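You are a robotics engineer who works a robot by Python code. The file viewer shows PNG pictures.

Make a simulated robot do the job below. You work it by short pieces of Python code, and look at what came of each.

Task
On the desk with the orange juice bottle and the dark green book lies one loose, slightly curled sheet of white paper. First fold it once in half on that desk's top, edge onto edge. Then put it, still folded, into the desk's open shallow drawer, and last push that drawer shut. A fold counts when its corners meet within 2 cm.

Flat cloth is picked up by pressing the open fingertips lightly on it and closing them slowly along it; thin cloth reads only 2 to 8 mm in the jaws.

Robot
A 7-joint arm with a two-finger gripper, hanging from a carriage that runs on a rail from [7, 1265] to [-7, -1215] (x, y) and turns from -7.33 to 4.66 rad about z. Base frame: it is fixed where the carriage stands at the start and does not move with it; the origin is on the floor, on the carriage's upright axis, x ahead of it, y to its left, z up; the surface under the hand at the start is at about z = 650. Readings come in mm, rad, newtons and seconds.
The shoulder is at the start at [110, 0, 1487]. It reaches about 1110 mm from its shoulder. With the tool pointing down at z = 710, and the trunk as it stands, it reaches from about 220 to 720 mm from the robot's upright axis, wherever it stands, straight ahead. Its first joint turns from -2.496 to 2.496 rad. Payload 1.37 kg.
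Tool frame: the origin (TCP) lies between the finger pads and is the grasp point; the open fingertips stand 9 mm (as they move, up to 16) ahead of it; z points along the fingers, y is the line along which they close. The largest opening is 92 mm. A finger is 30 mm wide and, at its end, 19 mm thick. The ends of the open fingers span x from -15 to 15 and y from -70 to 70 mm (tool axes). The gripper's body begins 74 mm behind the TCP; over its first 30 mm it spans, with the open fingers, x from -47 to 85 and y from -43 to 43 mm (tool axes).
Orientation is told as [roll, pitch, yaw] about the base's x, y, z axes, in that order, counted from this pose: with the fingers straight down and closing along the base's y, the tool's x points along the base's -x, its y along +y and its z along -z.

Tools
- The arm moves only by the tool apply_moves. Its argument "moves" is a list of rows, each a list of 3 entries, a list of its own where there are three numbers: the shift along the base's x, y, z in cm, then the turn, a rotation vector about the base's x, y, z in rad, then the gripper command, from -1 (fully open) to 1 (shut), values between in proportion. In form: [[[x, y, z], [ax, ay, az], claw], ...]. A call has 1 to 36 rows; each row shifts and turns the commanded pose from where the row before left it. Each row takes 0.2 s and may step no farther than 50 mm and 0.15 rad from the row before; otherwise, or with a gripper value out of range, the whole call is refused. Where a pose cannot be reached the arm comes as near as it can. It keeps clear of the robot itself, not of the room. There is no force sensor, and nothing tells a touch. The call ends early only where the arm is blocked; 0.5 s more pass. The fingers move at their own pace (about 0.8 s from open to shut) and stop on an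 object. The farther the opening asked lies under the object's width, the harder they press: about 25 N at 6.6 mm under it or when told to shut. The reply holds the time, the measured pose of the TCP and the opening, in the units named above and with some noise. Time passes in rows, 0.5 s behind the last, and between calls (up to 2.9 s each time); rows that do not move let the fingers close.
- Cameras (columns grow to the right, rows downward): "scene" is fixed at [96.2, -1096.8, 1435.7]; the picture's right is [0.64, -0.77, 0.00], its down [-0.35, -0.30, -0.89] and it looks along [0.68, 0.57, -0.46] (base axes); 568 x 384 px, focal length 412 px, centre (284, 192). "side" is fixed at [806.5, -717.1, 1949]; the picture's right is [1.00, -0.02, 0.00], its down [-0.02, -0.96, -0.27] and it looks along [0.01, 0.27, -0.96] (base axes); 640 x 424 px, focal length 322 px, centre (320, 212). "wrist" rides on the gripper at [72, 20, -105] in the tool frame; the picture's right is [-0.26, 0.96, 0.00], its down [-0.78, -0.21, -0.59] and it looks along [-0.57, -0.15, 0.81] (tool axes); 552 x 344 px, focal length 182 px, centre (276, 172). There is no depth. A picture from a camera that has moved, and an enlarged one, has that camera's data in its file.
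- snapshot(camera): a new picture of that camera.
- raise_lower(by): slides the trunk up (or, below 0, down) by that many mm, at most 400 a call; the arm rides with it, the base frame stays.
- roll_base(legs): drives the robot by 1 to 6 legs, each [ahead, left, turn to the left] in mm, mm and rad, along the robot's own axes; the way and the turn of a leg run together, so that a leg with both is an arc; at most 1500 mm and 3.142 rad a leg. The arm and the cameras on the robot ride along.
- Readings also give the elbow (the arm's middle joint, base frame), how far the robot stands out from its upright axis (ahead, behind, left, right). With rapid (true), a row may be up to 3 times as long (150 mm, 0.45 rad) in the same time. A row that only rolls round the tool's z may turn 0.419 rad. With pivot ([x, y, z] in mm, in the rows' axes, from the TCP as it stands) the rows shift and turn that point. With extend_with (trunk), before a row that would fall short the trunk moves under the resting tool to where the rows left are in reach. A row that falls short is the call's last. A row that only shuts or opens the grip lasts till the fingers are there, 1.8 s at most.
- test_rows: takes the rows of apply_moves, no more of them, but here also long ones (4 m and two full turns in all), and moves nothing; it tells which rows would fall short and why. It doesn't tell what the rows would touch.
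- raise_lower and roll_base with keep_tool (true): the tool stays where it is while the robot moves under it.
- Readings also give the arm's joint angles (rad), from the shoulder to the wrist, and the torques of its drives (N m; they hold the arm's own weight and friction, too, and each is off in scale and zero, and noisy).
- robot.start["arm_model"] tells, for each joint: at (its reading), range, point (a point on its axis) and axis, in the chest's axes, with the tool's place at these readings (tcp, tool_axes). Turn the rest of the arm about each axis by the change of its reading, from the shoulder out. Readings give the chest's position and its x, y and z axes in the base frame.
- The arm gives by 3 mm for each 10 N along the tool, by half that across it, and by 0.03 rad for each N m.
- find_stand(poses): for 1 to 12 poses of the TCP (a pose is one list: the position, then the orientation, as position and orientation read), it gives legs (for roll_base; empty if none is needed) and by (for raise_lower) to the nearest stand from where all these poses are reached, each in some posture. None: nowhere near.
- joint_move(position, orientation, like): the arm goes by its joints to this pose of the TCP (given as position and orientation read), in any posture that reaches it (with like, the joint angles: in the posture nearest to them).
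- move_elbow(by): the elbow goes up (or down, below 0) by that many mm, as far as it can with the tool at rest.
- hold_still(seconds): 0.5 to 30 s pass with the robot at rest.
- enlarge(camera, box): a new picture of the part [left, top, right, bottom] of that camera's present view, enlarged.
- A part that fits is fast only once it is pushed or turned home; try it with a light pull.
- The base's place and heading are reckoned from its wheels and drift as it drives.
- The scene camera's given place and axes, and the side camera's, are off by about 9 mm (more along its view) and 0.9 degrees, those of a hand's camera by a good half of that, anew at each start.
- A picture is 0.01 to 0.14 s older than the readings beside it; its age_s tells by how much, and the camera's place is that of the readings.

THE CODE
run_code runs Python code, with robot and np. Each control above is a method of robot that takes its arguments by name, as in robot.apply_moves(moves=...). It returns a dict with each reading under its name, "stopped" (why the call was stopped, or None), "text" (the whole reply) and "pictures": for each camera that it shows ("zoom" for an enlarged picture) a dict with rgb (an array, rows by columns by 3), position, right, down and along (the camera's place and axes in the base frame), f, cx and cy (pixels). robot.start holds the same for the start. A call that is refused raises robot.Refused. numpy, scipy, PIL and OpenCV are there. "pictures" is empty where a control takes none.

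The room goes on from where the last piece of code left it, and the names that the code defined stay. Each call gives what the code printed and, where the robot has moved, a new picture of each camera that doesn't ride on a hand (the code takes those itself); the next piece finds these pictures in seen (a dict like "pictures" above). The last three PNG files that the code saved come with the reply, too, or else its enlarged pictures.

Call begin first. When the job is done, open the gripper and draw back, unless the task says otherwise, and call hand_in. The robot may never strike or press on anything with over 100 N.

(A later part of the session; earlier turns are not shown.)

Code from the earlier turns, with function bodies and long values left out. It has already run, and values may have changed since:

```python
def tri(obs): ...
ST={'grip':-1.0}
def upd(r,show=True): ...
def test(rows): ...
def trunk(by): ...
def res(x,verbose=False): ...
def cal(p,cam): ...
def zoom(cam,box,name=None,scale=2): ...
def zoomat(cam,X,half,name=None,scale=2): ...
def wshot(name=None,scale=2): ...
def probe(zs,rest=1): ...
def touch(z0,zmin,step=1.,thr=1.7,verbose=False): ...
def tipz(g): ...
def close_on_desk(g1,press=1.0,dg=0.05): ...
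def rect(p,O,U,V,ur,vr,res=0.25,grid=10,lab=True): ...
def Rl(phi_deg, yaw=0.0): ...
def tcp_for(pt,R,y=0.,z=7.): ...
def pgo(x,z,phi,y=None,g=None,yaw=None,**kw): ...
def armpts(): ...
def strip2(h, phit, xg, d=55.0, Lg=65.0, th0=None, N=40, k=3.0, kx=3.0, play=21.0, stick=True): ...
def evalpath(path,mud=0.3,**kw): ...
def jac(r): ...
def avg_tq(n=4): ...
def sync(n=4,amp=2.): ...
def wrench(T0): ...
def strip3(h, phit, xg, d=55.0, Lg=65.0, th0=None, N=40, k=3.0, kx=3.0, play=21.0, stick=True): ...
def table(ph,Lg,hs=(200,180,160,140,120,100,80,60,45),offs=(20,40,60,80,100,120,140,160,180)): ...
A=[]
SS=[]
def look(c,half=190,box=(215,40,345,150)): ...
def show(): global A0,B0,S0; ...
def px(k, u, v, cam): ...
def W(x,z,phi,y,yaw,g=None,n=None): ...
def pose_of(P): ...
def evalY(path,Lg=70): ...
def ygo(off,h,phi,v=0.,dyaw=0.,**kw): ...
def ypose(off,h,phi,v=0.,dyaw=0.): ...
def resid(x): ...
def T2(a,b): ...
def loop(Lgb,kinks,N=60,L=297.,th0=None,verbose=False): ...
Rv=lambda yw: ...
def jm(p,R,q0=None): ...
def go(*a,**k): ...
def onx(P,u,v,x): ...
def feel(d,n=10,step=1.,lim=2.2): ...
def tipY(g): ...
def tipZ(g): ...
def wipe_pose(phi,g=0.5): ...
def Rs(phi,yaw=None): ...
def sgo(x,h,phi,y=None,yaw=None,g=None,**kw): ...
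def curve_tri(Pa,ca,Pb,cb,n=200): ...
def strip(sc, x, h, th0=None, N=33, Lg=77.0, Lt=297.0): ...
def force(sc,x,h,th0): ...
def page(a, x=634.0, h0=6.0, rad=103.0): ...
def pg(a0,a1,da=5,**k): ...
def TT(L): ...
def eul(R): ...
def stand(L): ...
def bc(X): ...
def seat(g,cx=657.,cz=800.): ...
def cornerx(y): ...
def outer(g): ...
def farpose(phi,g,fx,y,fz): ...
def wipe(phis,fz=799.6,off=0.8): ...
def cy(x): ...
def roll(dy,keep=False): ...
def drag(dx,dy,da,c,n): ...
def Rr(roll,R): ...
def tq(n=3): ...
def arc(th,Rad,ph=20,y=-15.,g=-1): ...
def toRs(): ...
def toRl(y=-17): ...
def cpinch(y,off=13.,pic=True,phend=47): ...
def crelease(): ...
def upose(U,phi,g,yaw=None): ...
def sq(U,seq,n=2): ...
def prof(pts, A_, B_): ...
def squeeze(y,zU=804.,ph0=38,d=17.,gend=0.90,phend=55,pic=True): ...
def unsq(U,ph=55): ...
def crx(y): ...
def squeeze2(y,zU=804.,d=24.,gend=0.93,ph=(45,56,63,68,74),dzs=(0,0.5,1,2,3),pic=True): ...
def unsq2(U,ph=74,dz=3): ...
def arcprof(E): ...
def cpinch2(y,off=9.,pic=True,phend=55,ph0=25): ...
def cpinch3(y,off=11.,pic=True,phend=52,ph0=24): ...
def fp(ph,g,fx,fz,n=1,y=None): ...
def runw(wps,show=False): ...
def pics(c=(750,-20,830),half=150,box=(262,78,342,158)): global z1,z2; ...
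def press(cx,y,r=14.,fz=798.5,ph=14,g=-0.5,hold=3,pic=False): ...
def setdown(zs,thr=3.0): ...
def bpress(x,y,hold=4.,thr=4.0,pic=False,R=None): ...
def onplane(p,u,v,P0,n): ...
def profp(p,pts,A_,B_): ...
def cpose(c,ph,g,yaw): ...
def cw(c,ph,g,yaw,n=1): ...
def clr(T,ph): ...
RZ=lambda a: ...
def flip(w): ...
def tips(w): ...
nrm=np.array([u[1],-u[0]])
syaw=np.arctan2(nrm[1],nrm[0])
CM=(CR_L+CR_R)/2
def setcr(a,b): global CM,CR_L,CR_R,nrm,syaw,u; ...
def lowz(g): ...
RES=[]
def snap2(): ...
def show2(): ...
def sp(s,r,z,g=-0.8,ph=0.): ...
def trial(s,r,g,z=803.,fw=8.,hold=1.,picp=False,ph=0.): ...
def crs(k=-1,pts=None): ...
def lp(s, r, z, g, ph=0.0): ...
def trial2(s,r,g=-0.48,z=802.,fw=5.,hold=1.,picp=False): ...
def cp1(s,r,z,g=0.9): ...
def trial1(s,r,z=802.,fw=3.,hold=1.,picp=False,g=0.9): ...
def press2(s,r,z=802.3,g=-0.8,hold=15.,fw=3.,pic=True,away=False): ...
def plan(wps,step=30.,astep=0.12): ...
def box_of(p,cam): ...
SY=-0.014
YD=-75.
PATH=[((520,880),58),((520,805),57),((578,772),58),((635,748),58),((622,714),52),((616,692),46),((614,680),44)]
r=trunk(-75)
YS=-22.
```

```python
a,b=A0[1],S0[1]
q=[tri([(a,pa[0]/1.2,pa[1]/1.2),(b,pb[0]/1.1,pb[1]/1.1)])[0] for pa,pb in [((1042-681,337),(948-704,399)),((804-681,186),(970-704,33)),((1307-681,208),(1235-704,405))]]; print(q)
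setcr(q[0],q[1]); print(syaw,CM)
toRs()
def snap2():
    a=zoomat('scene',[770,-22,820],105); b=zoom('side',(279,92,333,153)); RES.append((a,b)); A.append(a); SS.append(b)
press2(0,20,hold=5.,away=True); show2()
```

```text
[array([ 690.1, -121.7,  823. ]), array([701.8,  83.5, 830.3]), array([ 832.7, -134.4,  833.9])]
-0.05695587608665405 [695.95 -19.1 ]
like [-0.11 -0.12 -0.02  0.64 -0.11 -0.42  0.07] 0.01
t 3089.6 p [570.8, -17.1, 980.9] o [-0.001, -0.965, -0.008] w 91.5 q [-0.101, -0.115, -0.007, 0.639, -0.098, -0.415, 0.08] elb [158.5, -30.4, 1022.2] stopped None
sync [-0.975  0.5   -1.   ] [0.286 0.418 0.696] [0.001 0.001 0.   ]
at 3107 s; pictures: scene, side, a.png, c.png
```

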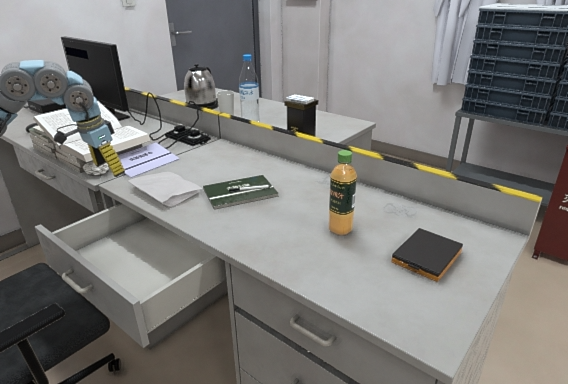

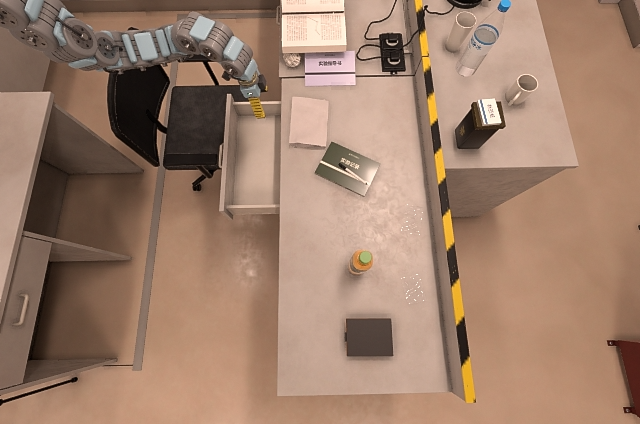

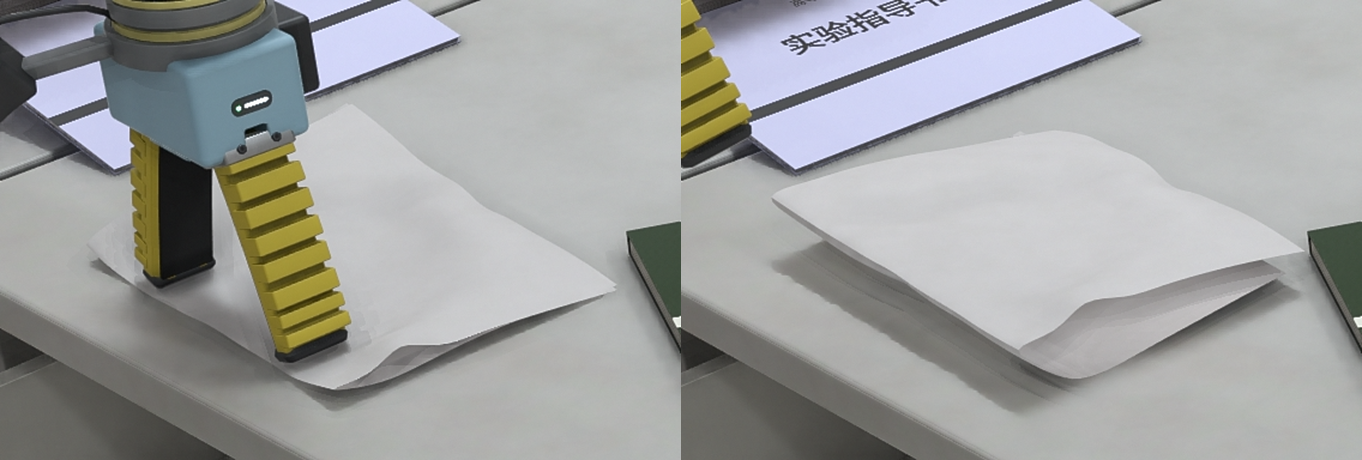

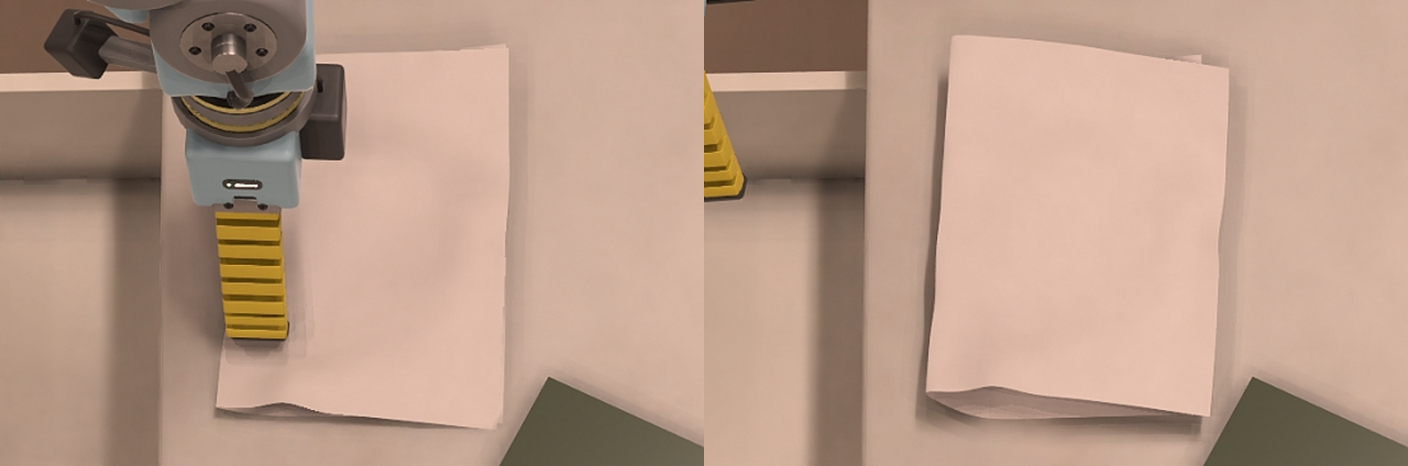

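```python
q=crs(-1,[((1019-681,349),(926-704,394)),((772-681,199),(953-704,36)),((1305-681,250),(1210-704,416)),((1062-681,131),(1229-704,69)),((1019-681,131),(1201-704,55))]); print(q,np.linalg.norm(q[3]-q[4]))
setcr(q[0],q[1]); print(syaw,CM)
DY=-0.02
go([570,-17,980],Rs(55,DY),g=0.42,show=False)
toRl(-20)
def ns(r,z,ph,g,n): 
    c=CM+nrm*r
    return cw([c[0],c[1],z],ph,g,syaw,n)
runw([ns(-50,880,56,0.42,None),ns(-20,834,56,0.42,4),ns(-6,828,56,0.42,2),ns(9,827,56,0.42,4),ns(20,827,56,0.42,4),ns(22,826.5,56,0.56,2),ns(23,825,56,0.7,2),ns(23,824.5,56,0.82,2),ns(23,824.5,56,0.9,2)],show=True)
look((750,-22,820),110,(268,92,335,152))
YS=-25.
runw([cw([680,YS,824],58,0.9,-0.02,8),cw([650,YS,822],62,0.9,-0.01,6),cw([638,YS,820],66,0.9,-0.01,4)],show=True)
look((690,-22,820),110,(250,92,317,152)); show()
```

```text
[array([ 695.6, -124. ,  826. ]), array([710. ,  83.3, 827.2]), array([ 839.2, -136.4,  818.1]), array([856.5,  68. , 812.6]), array([840.5,  77.1, 815.2])] 18.58951317275415
-0.06935313688871789 [702.8  -20.35]
like [-0.1  -0.12 -0.02  0.64 -0.12 -0.41  1.64] 0.01
t 3115.9 p [570.8, -19.5, 975.3] o [0.959, 0.002, -1.591] w 40.5 q [-0.105, -0.115, -0.054, 0.634, -0.136, -0.408, 1.583] elb [157.7, -13.5, 1021.5] stopped None
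sync [-0.6  -0.15  0.35] [0.367 0.403 0.716] [-0.001 -0.001  0.001]
t 3124.7 p [719.6, -22.8, 828.9] o [0.982, -0.002, -1.638] w 6.0 q [0.044, 0.033, -0.086, 0.365, -0.232, -0.194, 1.644] elb [284.4, -0.7, 988.2] stopped None
t 3129.2 p [629.5, -25.2, 824.3] o [1.152, -0.003, -1.583] w 6.0 q [-0.005, -0.059, -0.03, 0.405, -0.103, -0.096, 1.614] elb [179.1, -23.2, 964.5] stopped None
at 3129 s; pictures: scene, side, a.png, b.png, c.png
```

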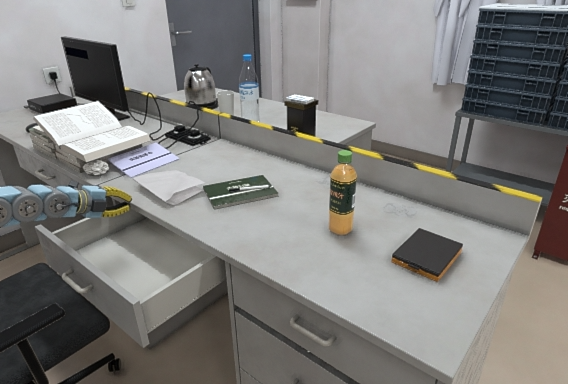

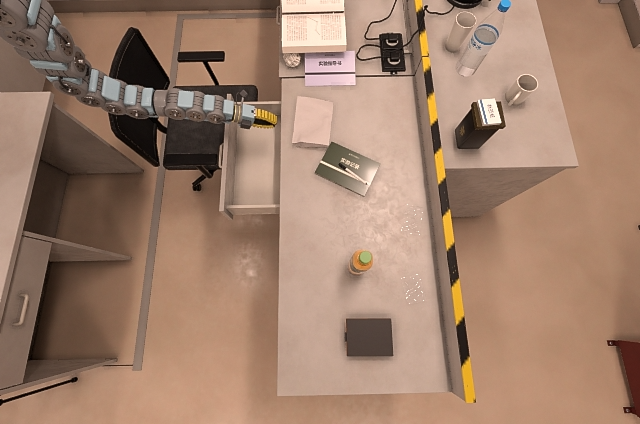

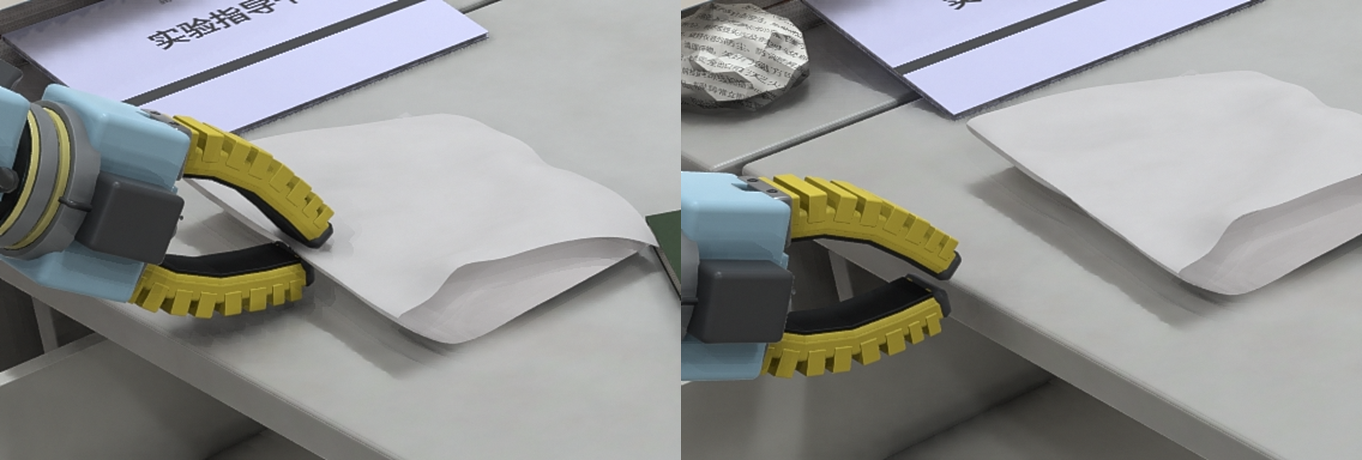

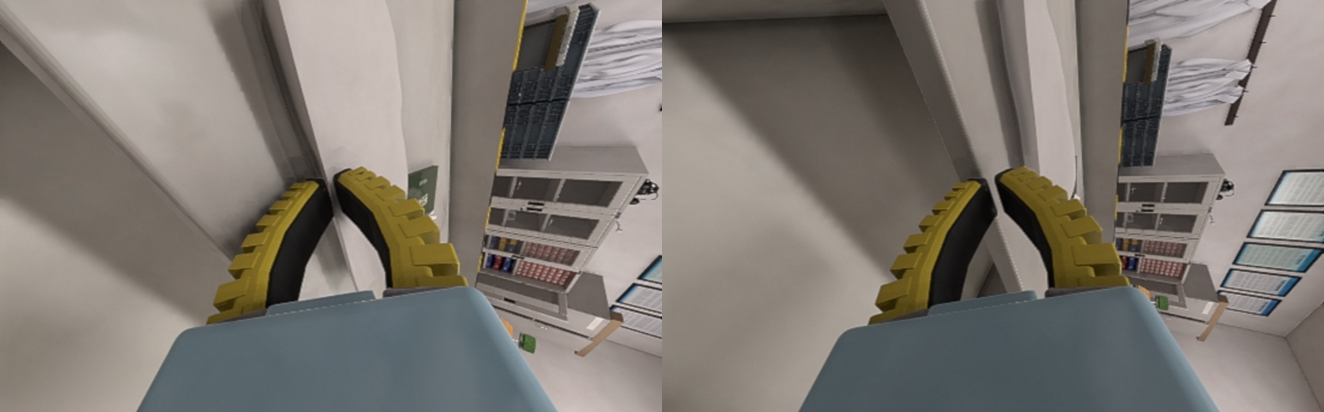

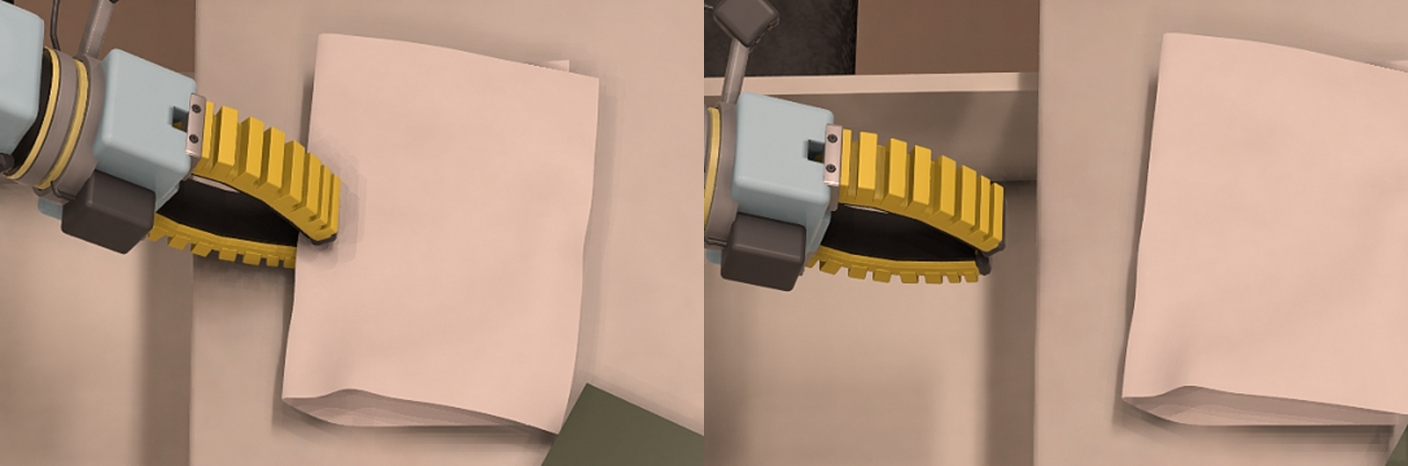

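```python
runw([cw([600,-25,900],58,0.9,-0.01,4)])
snap2()
q=crs(-1,[((0,0),(0,0))]); A.clear(); SS.clear()
a,b=A0[1],S0[1]
q=[tri([(a,pa[0]/1.2,pa[1]/1.2),(b,pb[0]/1.1,pb[1]/1.1)])[0] for pa,pb in [((1179-681,274),(1123-704,399)),((967-681,123),(1165-704,34))]]; print(q)
setcr(q[0],q[1]); print(syaw,CM)
toRs()
g=-0.8; s=12; r=20; z=802.3
runw([(*sp(s,r-3,875,g),None),(*sp(s,r-3,845,g),2),(*sp(s,r-2,818,g),4),(*sp(s,r,z+2,g),4),(*sp(s,r,z,g),1)])
snap2()
setcr([682,-127],[684,79])
runw([(*sp(s,r,z,g),14)],show=True)
snap2()
runw([(*sp(s,r,810,g),4),(*sp(s,r-1,845,g),8),(*sp(s,r-3,875,g),2),(np.array([610,-20,950]),Rs(10,syaw),g)])
robot.hold_still(seconds=1); snap2(); show2()
```

```text
[array([ 707.5, -121.9,  822.8]), array([730.1,  82.6, 830. ])]
-0.11006680741608123 [718.8  -19.65]
like [-0.12 -0.12 -0.02  0.64 -0.13 -0.41  0.08] 0.01
t 3135.6 p [570.4, -17.3, 979.7] o [0.007, -0.965, -0.022] w 91.6 q [-0.11, -0.115, -0.021, 0.637, -0.119, -0.414, 0.072] elb [157.1, -24.8, 1023.9] stopped None
sync [-0.075  0.65  -0.05 ] [1.059 0.559 0.384] [-0.002 -0.001 -0.002]
t 3145.9 p [703.2, -13.5, 814.4] o [-0.001, 0.001, -0.012] w 83.1 q [0.028, 0.239, -0.051, 0.236, -0.077, -0.557, 0.042] elb [479.3, -21.1, 1105.2] stopped None
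at 3152 s; pictures: scene, side, a.png, c.png
```

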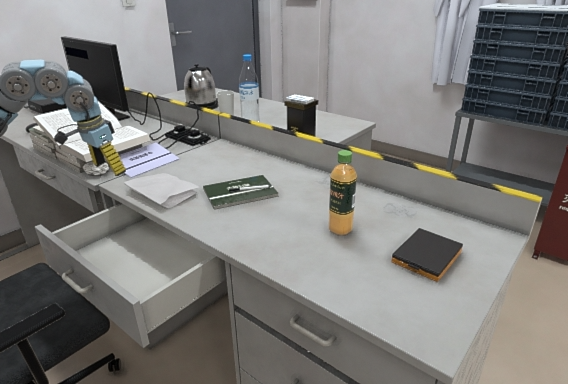

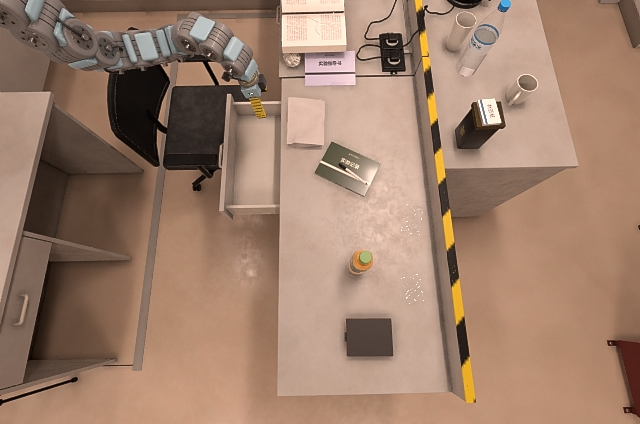

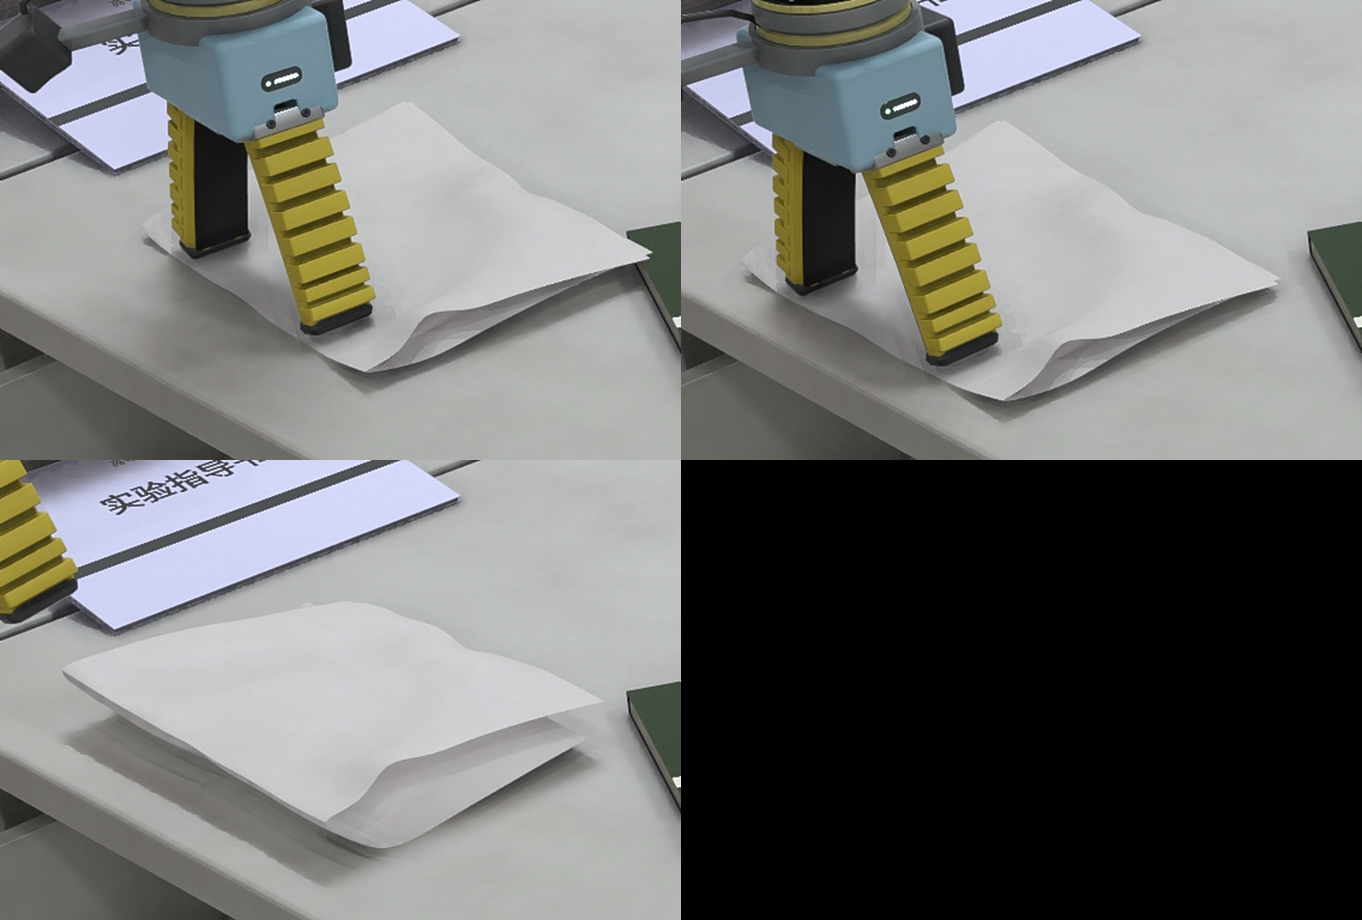

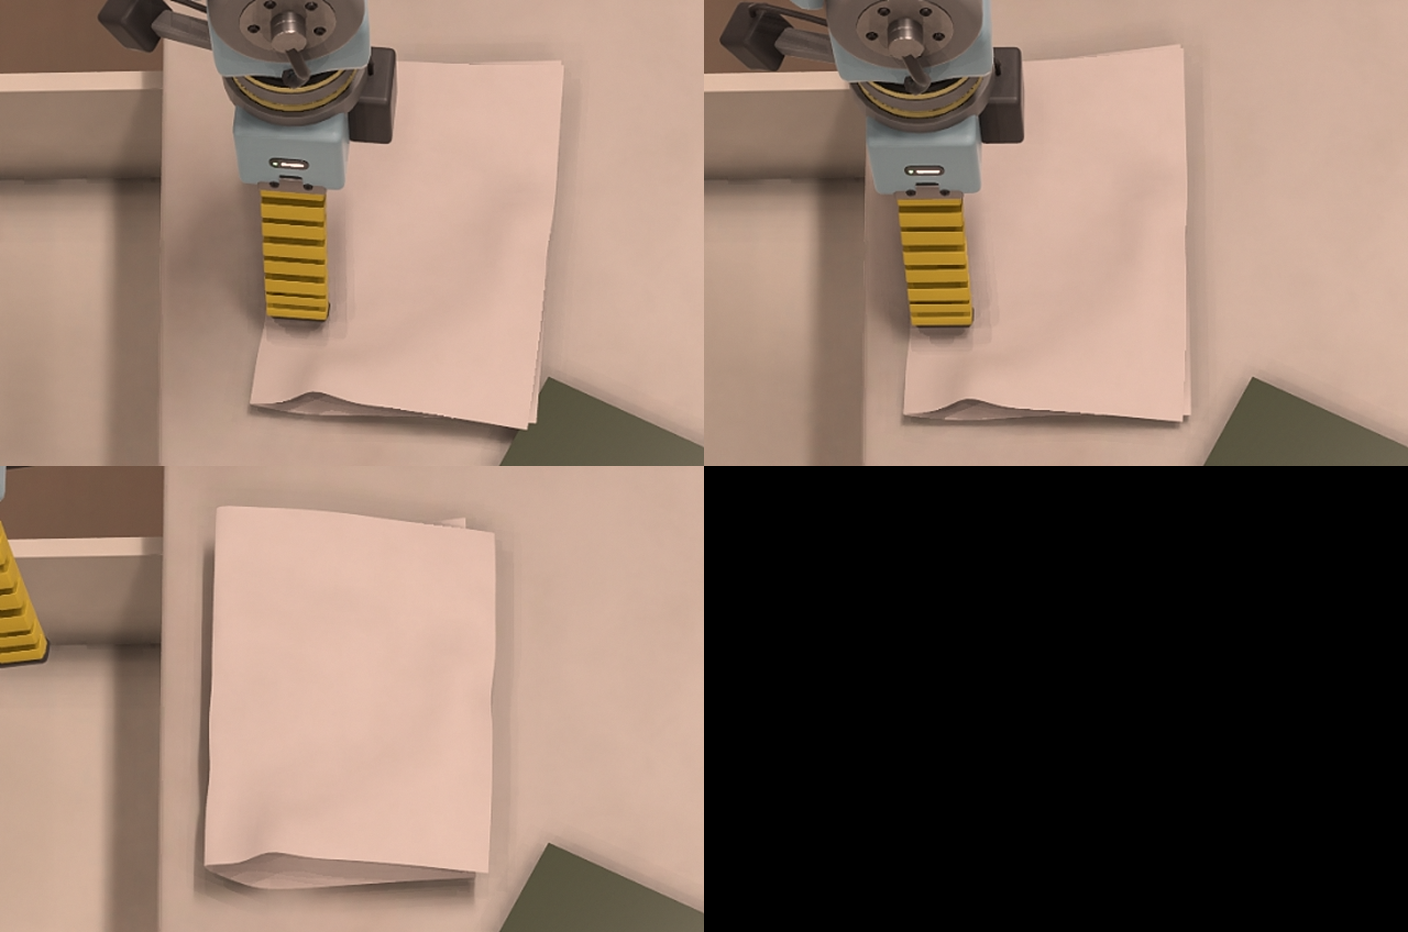

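```python
q=crs(-1,[((326,821-460),(205,866-466)),((62,671-460),(218,508-466))]); print(q)
setcr(q[0],q[1]); print(syaw,CM)
def press2(s,r,z=802.3,g=-0.8,hold=15.,fw=3.,pic=True,away=False):
    runw([(*sp(s,r-fw,875,g),None),(*sp(s,r-fw,845,g),2),(*sp(s,r-fw*0.6,818,g),4),(*sp(s,r,z+2,g),4),(*sp(s,r,z,g),1)])
    while hold>0: robot.hold_still(seconds=min(30,hold)); hold-=30
    if pic: snap2()
    runw([(*sp(s,r,810,g),4),(*sp(s,r-fw*0.5,845,g),8),(*sp(s,r-fw,875,g),2)]+([(np.array([610,-20,950]),Rs(10,syaw),g)] if away else []))
    if away: robot.hold_still(seconds=1); snap2()
press2(0,23,hold=60.,away=True); show2()
```

```text
[array([ 687. , -126.9,  825.2]), array([693.5,  79.5, 828.6])]
-0.03148184331769788 [690.25 -23.7 ]
at 3220 s; pictures: scene, side, a.png, c.png
```

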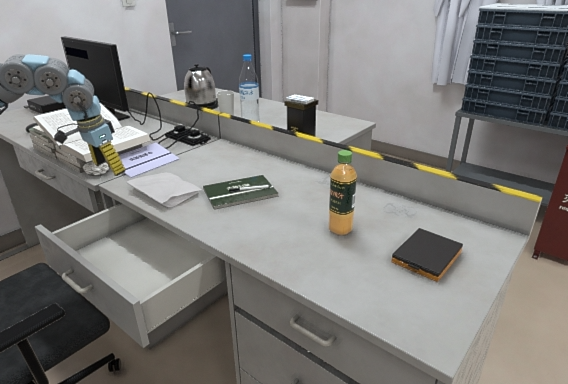

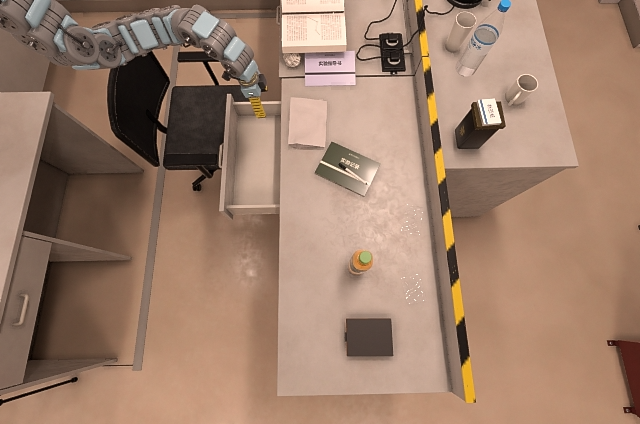

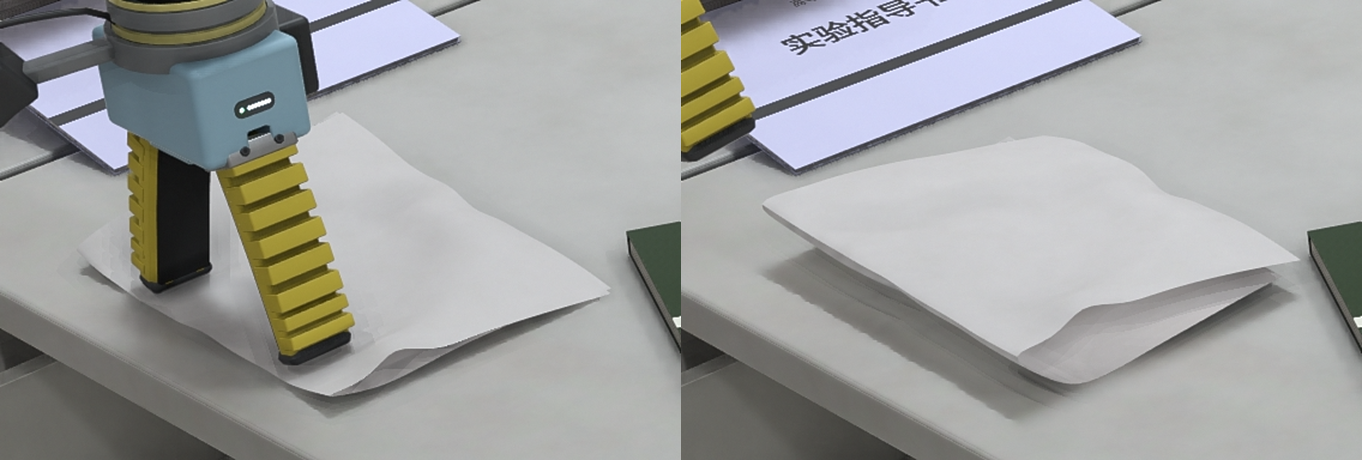

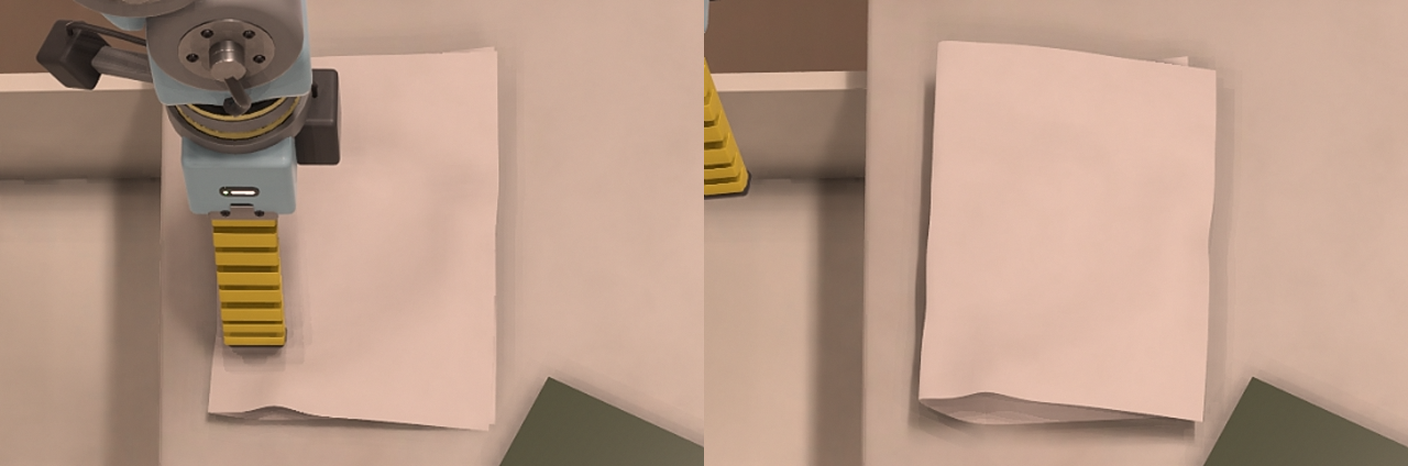

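```python
q=crs(-1,[((1013-681,356),(919-704,401)),((762-681,205),(938-704,41))]); print(q)
setcr(q[0],q[1]); print(syaw,CM)
g=-0.8; z=802.3; r=23
runw([(*sp(0,r-3,900,g),None)])
trunk(-45); sync()
p0=sp(0,r,z,g)[0]; print(p0)
def vp(x,y,yaw,z=z,g=g): return (np.array([x,y,z+lowz(g)]),Rs(0,yaw),g)
turn=[(*vp(p0[0]+2,p0[1],syaw+0.5),8),(*vp(722,-24,syaw+1.0),8),(*vp(742,-34,syaw+1.5),8),(*vp(748,-36,syaw+2.2),10),(*vp(748,-36,syaw+2.8),9)]
down=[(*sp(0,r-3,845,g),2),(*sp(0,r-2,818,g),4),(*sp(0,r,z+2,g),4),(*sp(0,r,z,g),1)]
rows=plan(down+turn); print(len(rows),test(rows[:36]))
print(test(plan([(*w[:3],1) for w in [down[-1]]+turn],step=500,astep=3)))
```

```text
[array([ 691.4, -126.7,  825.2]), array([702.4,  79.4, 828.5])]
-0.05332155749135706 [696.9  -23.65]
t 3223.3 p [717.1, -26.6, 911.0] o [0.002, 0.009, -0.055] w 83.1 q [0.628, 0.258, -0.503, 0.229, -0.691, -0.635, 0.0] elb [495.9, -13.1, 1160.5] stopped None
[-0.8, -35.4, 1410.1] [-325.0, 256.0]
sync [0.55  0.25  1.225] [0.658 0.559 0.356] [-0.    -0.001  0.   ]
[719.867 -24.876 814.02 ]
54 every row is in reach
every row is in reach
at 3225 s; pictures: scene, side
```

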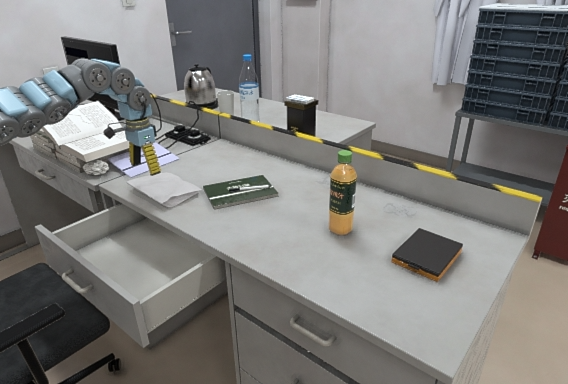

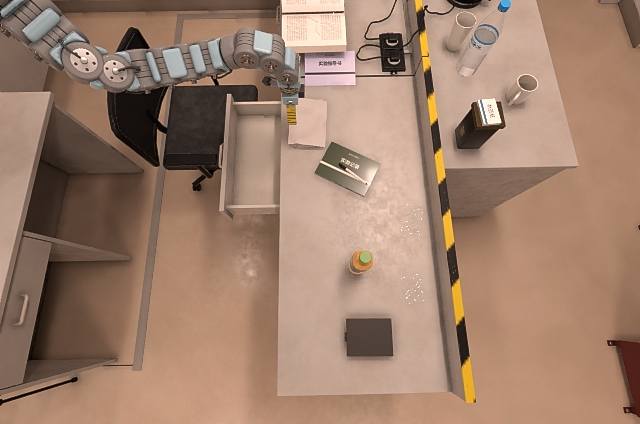

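```python
runw(down[:2]); t0=np.array(ST['r']['joint torques'])
runw(down[2:],show=True); print((np.array(ST['r']['joint torques'])-t0).round(2))
runw(turn[:1],show=True); print((np.array(ST['r']['joint torques'])-t0).round(2))
look((750,-10,820),140,(262,80,345,160))
runw(turn[1:3],show=True); print((np.array(ST['r']['joint torques'])-t0).round(2))
look((750,-10,820),140,(262,80,345,160)); show()
```

```text
t 3228.5 p [719.1, -25.0, 814.3] o [-0.005, 0.0, -0.054] w 83.1 q [0.599, 0.274, -0.41, 0.145, -0.527, -0.529, 0.112] elb [496.4, -37.8, 1119.7] stopped None
[ 0.35 -1.76  0.68  0.2   0.03 -0.15 -0.01]
t 3230.5 p [722.6, -25.4, 813.4] o [-0.007, 0.001, 0.444] w 83.1 q [0.742, 0.333, -0.473, 0.042, -0.469, -0.466, -0.239] elb [512.0, -64.1, 1150.0] stopped None
[ 0.54 -6.18  1.5   1.68  0.08 -0.36  0.03]
t 3234.2 p [740.6, -32.6, 814.8] o [-0.004, -0.005, 1.444] w 83.1 q [0.588, 0.412, -0.374, -0.03, -0.237, -0.403, -1.23] elb [547.0, -77.2, 1179.9] stopped None
[ 0.86 -1.05  4.68 -0.43 -0.08 -0.18  0.08]
at 3234 s; pictures: scene, side, a.png, b.png, c.png
```

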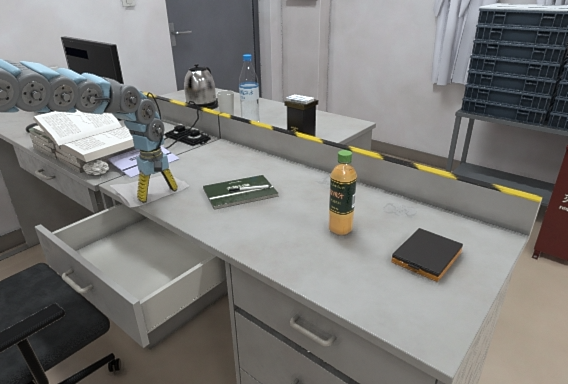

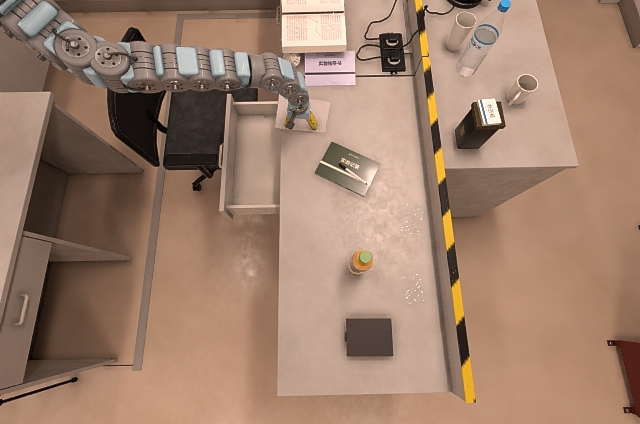

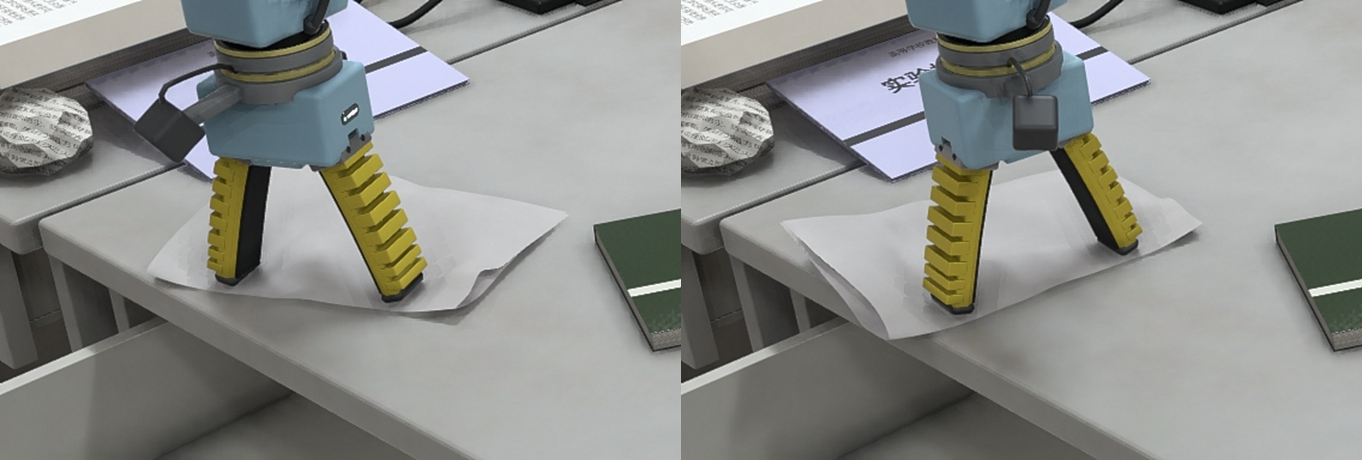

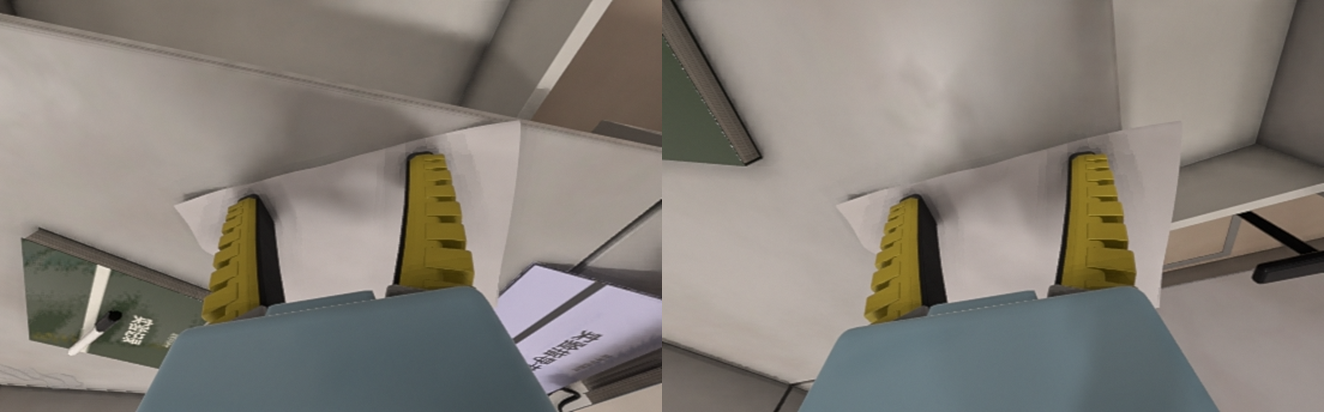

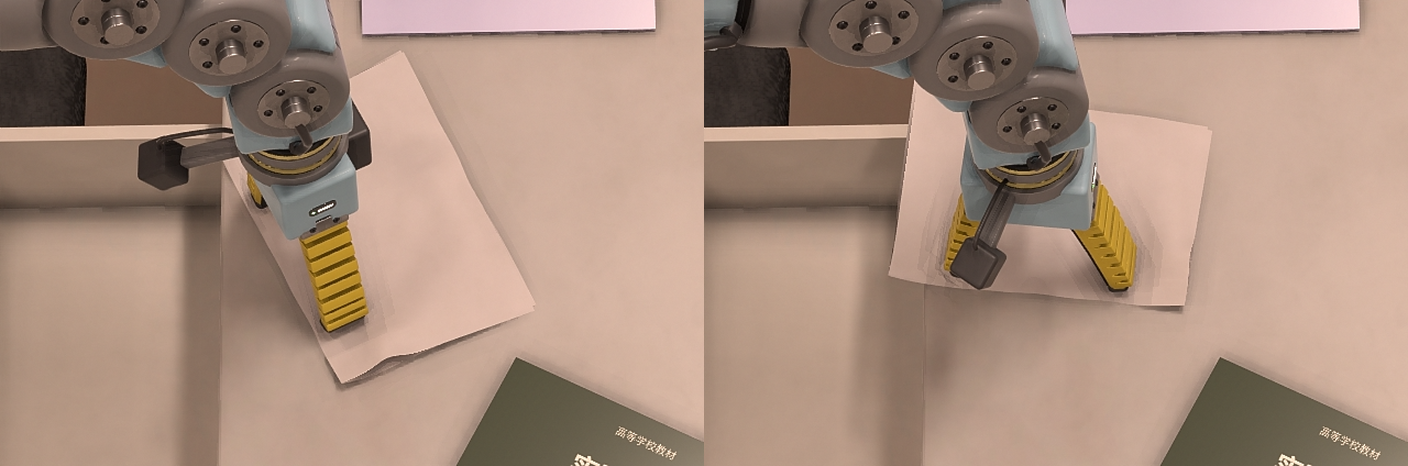

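```python
runw([(*vp(750,-40,2.15),10),(*vp(752,-42,2.75),9)],show=True)
last=[(*vp(752,-42,3.12),6)]
t=test(plan(last)); print(t)
if t.startswith('every'): runw(last,show=True); YW=3.12
else: YW=2.75
print((np.array(ST['r']['joint torques'])-t0).round(2))
look((700,-40,820),130,(248,90,330,165))
robot.hold_still(seconds=2)
runw([(*vp(752,-42,YW,810),4),(*vp(753,-42,YW,845),8),(*vp(755,-42,YW,900),3)])
robot.hold_still(seconds=1)
look((700,-40,820),130,(248,90,330,165)); show()
```

```text
t 3238.5 p [750.8, -42.7, 813.6] o [-0.004, -0.001, 2.749] w 83.1 q [0.492, 0.435, -0.311, -0.049, -0.166, -0.386, -2.573] elb [560.0, -78.5, 1191.4] stopped None
every row is in reach
t 3240.1 p [751.2, -42.2, 813.4] o [-0.001, -0.001, 3.125] w 83.1 q [0.476, 0.433, -0.3, -0.045, -0.162, -0.389, -2.955] elb [563.1, -75.8, 1191.6] stopped None
[-0.24  1.16  5.69 -0.68  0.   -0.02  0.04]
at 3247 s; pictures: scene, side, a.png, b.png, c.png
```

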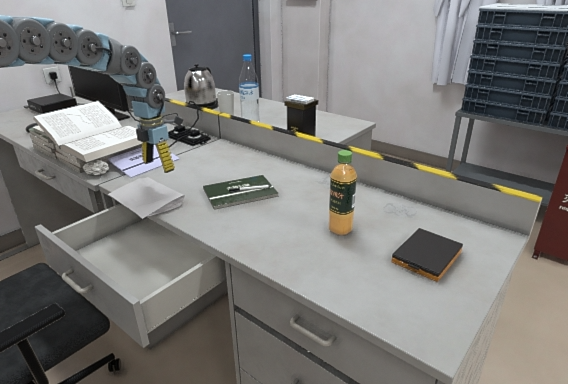

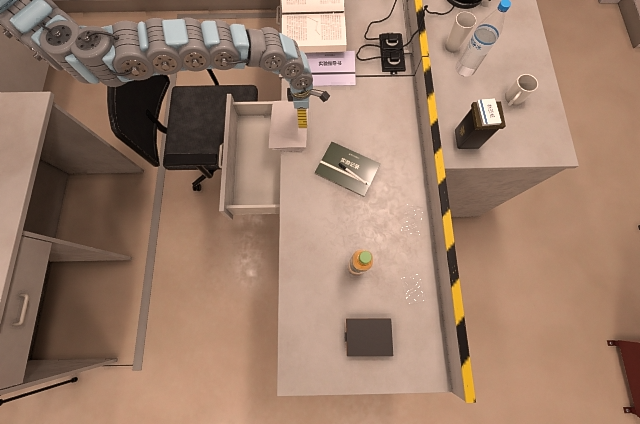

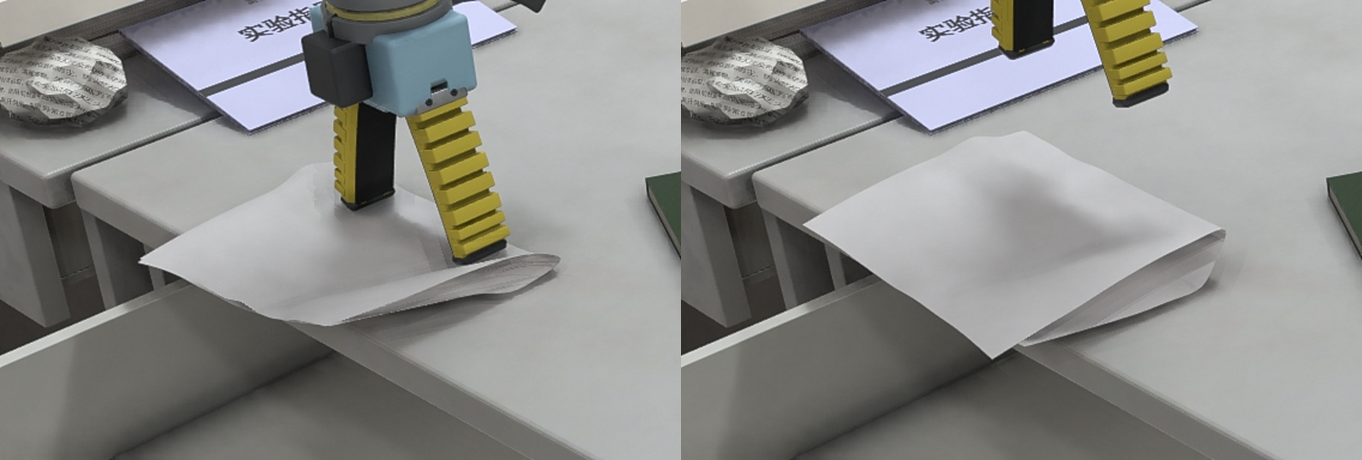

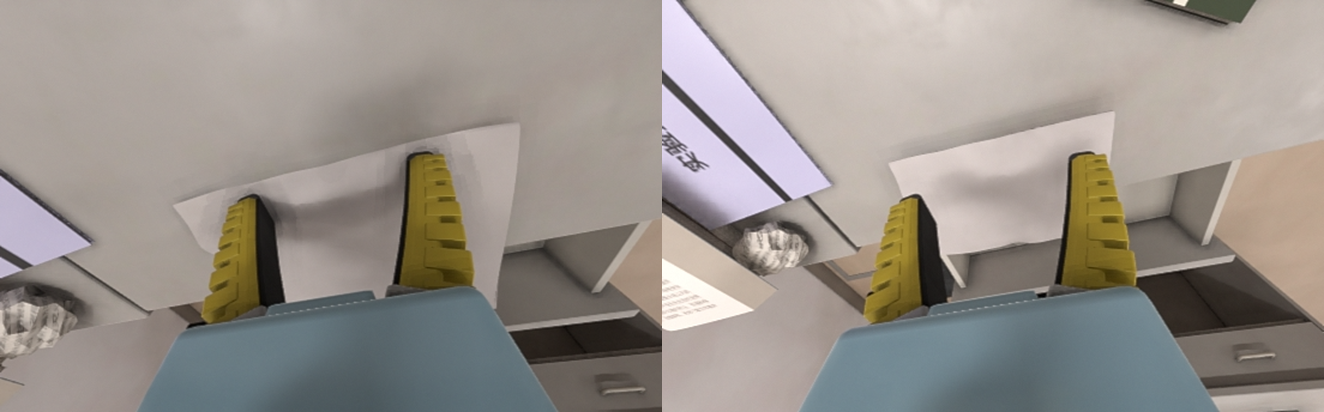

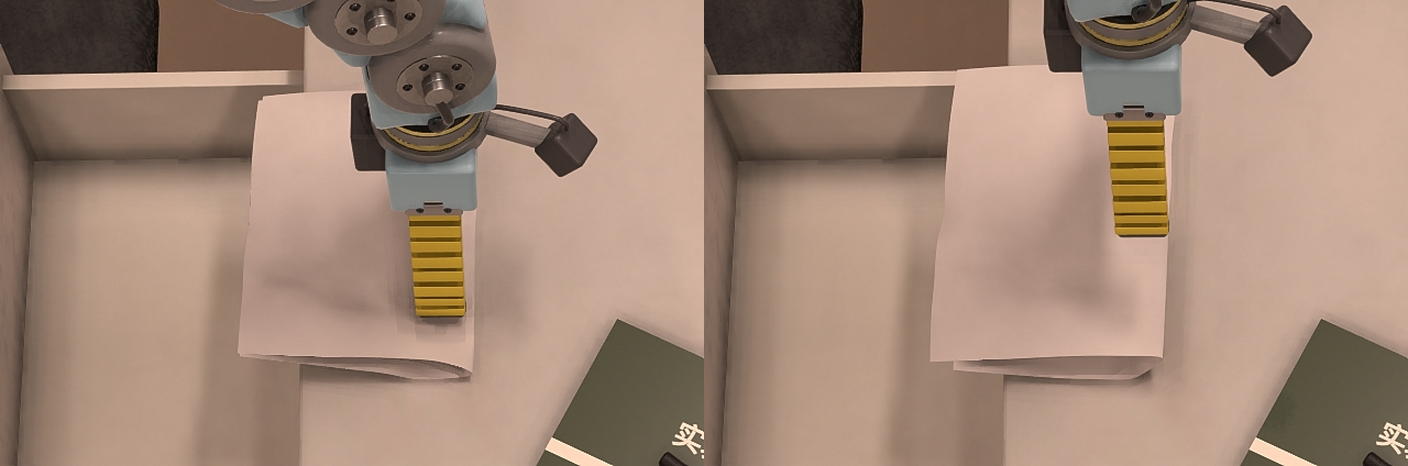

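```python
runw([(*vp(735,-42,YW,930),2)])
runw([(*vp(720,-42,2.1,940),None),(*vp(700,-42,1.0,940),None),(*vp(690,-42,0.,940),None)])
trunk(48); sync()
DY=-0.02
go([570,-17,980],Rs(55,DY),g=0.3,show=False)
toRl(-40)
pics((690,-40,815),110,(255,95,310,159))
```

```text
t 3256.8 p [687.6, -42.0, 952.6] o [-0.004, -0.001, 0.007] w 83.1 q [0.637, 0.206, -0.562, 0.284, -0.92, -0.651, -0.223] elb [466.6, 8.3, 1188.6] stopped None
[-1.5, -36.1, 1440.2] [-361.0, 220.0]
sync [ 1.525  0.625 -0.55 ] [0.421 0.683 0.517] [0. 0. 0.]
TEST: would fall short: row 7, 8 (row 7: joint 3, 4 at its end (1 is at the shoulder); short by 9.0 mm and 0.052 rad; the last pose is in reach with the trunk moved by 50.0 mm; with extend_with the robot looks for a place from which the rows are in reach)
Traceback (most recent call last):
  File "code408", line 5, in <module>
    go([570,-17,980],Rs(55,DY),g=0.3,show=False)
    ~~^^^^^^^^^^^^^^^^^^^^^^^^^^^^^^^^^^^^^^^^^^
  File "code110", line 4, in go
    if ST.get('bad'): raise RuntimeError('move refused or stopped')
                      ^^^^^^^^^^^^^^^^^^^^^^^^^^^^^^^^^^^^^^^^^^^^^
RuntimeError: move refused or stopped
at 3259 s; pictures: scene, side
```

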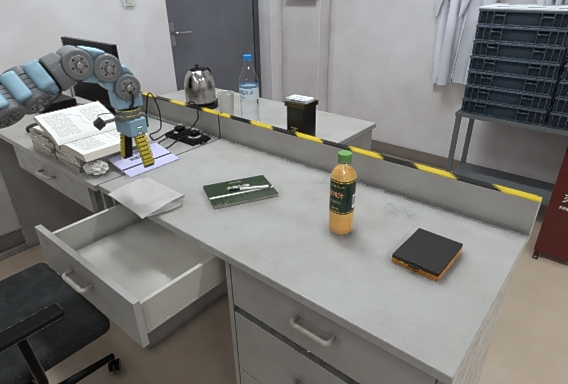

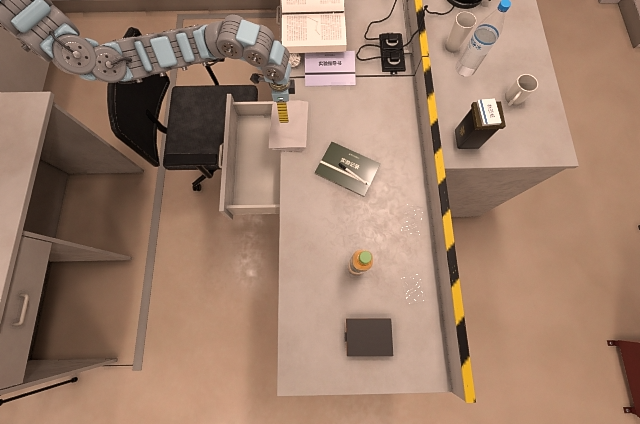

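```python
ST['bad']=False
r=robot.raise_lower(by=22); upd(r); ST['cp']=ST['p'].copy(); ST['cR']=ST['R'].copy(); print(r['chest position'])
go([640,-25,975],Rs(40,DY),g=0.3,show=False)
jm([570,-17,980],Rs(55,DY),[0,-0.1,0,0.55,0,-0.3,0.]); sync()
toRl(-40)
pics((690,-40,815),110,(255,95,310,159))
```

```text
t 3259.6 p [688.9, -41.9, 973.5] o [-0.004, -0.001, 0.007] w 83.1 q [0.613, 0.208, -0.546, 0.29, -0.902, -0.654, -0.225] elb [468.9, 8.6, 1208.7] stopped None
[-0.2, -35.6, 1464.3]
like [-0.12 -0.12 -0.02  0.63 -0.13 -0.4   0.07] 0.01
t 3263.8 p [569.1, -17.9, 979.2] o [-0.005, -0.957, -0.019] w 32.5 q [-0.12, -0.115, -0.033, 0.628, -0.143, -0.403, 0.066] elb [155.5, -20.7, 1031.5] stopped None
sync [1.225 0.9   0.05 ] [0.602 0.424 0.716] [ 0.001 -0.001  0.001]
like [-0.01 -0.12 -0.01  0.63 -0.03 -0.4   1.58] 0.0
t 3272.0 p [571.4, -39.2, 974.9] o [0.962, 0.001, -1.592] w 39.6 q [-0.01, -0.119, -0.038, 0.627, -0.045, -0.393, 1.532] elb [151.7, -20.9, 1029.7] stopped None
sync [-1.475 -0.375 -0.1  ] [0.192 0.259 0.656] [ 0. -0.  0.]
at 3274 s; pictures: scene, side, z1.png, z2.png
```

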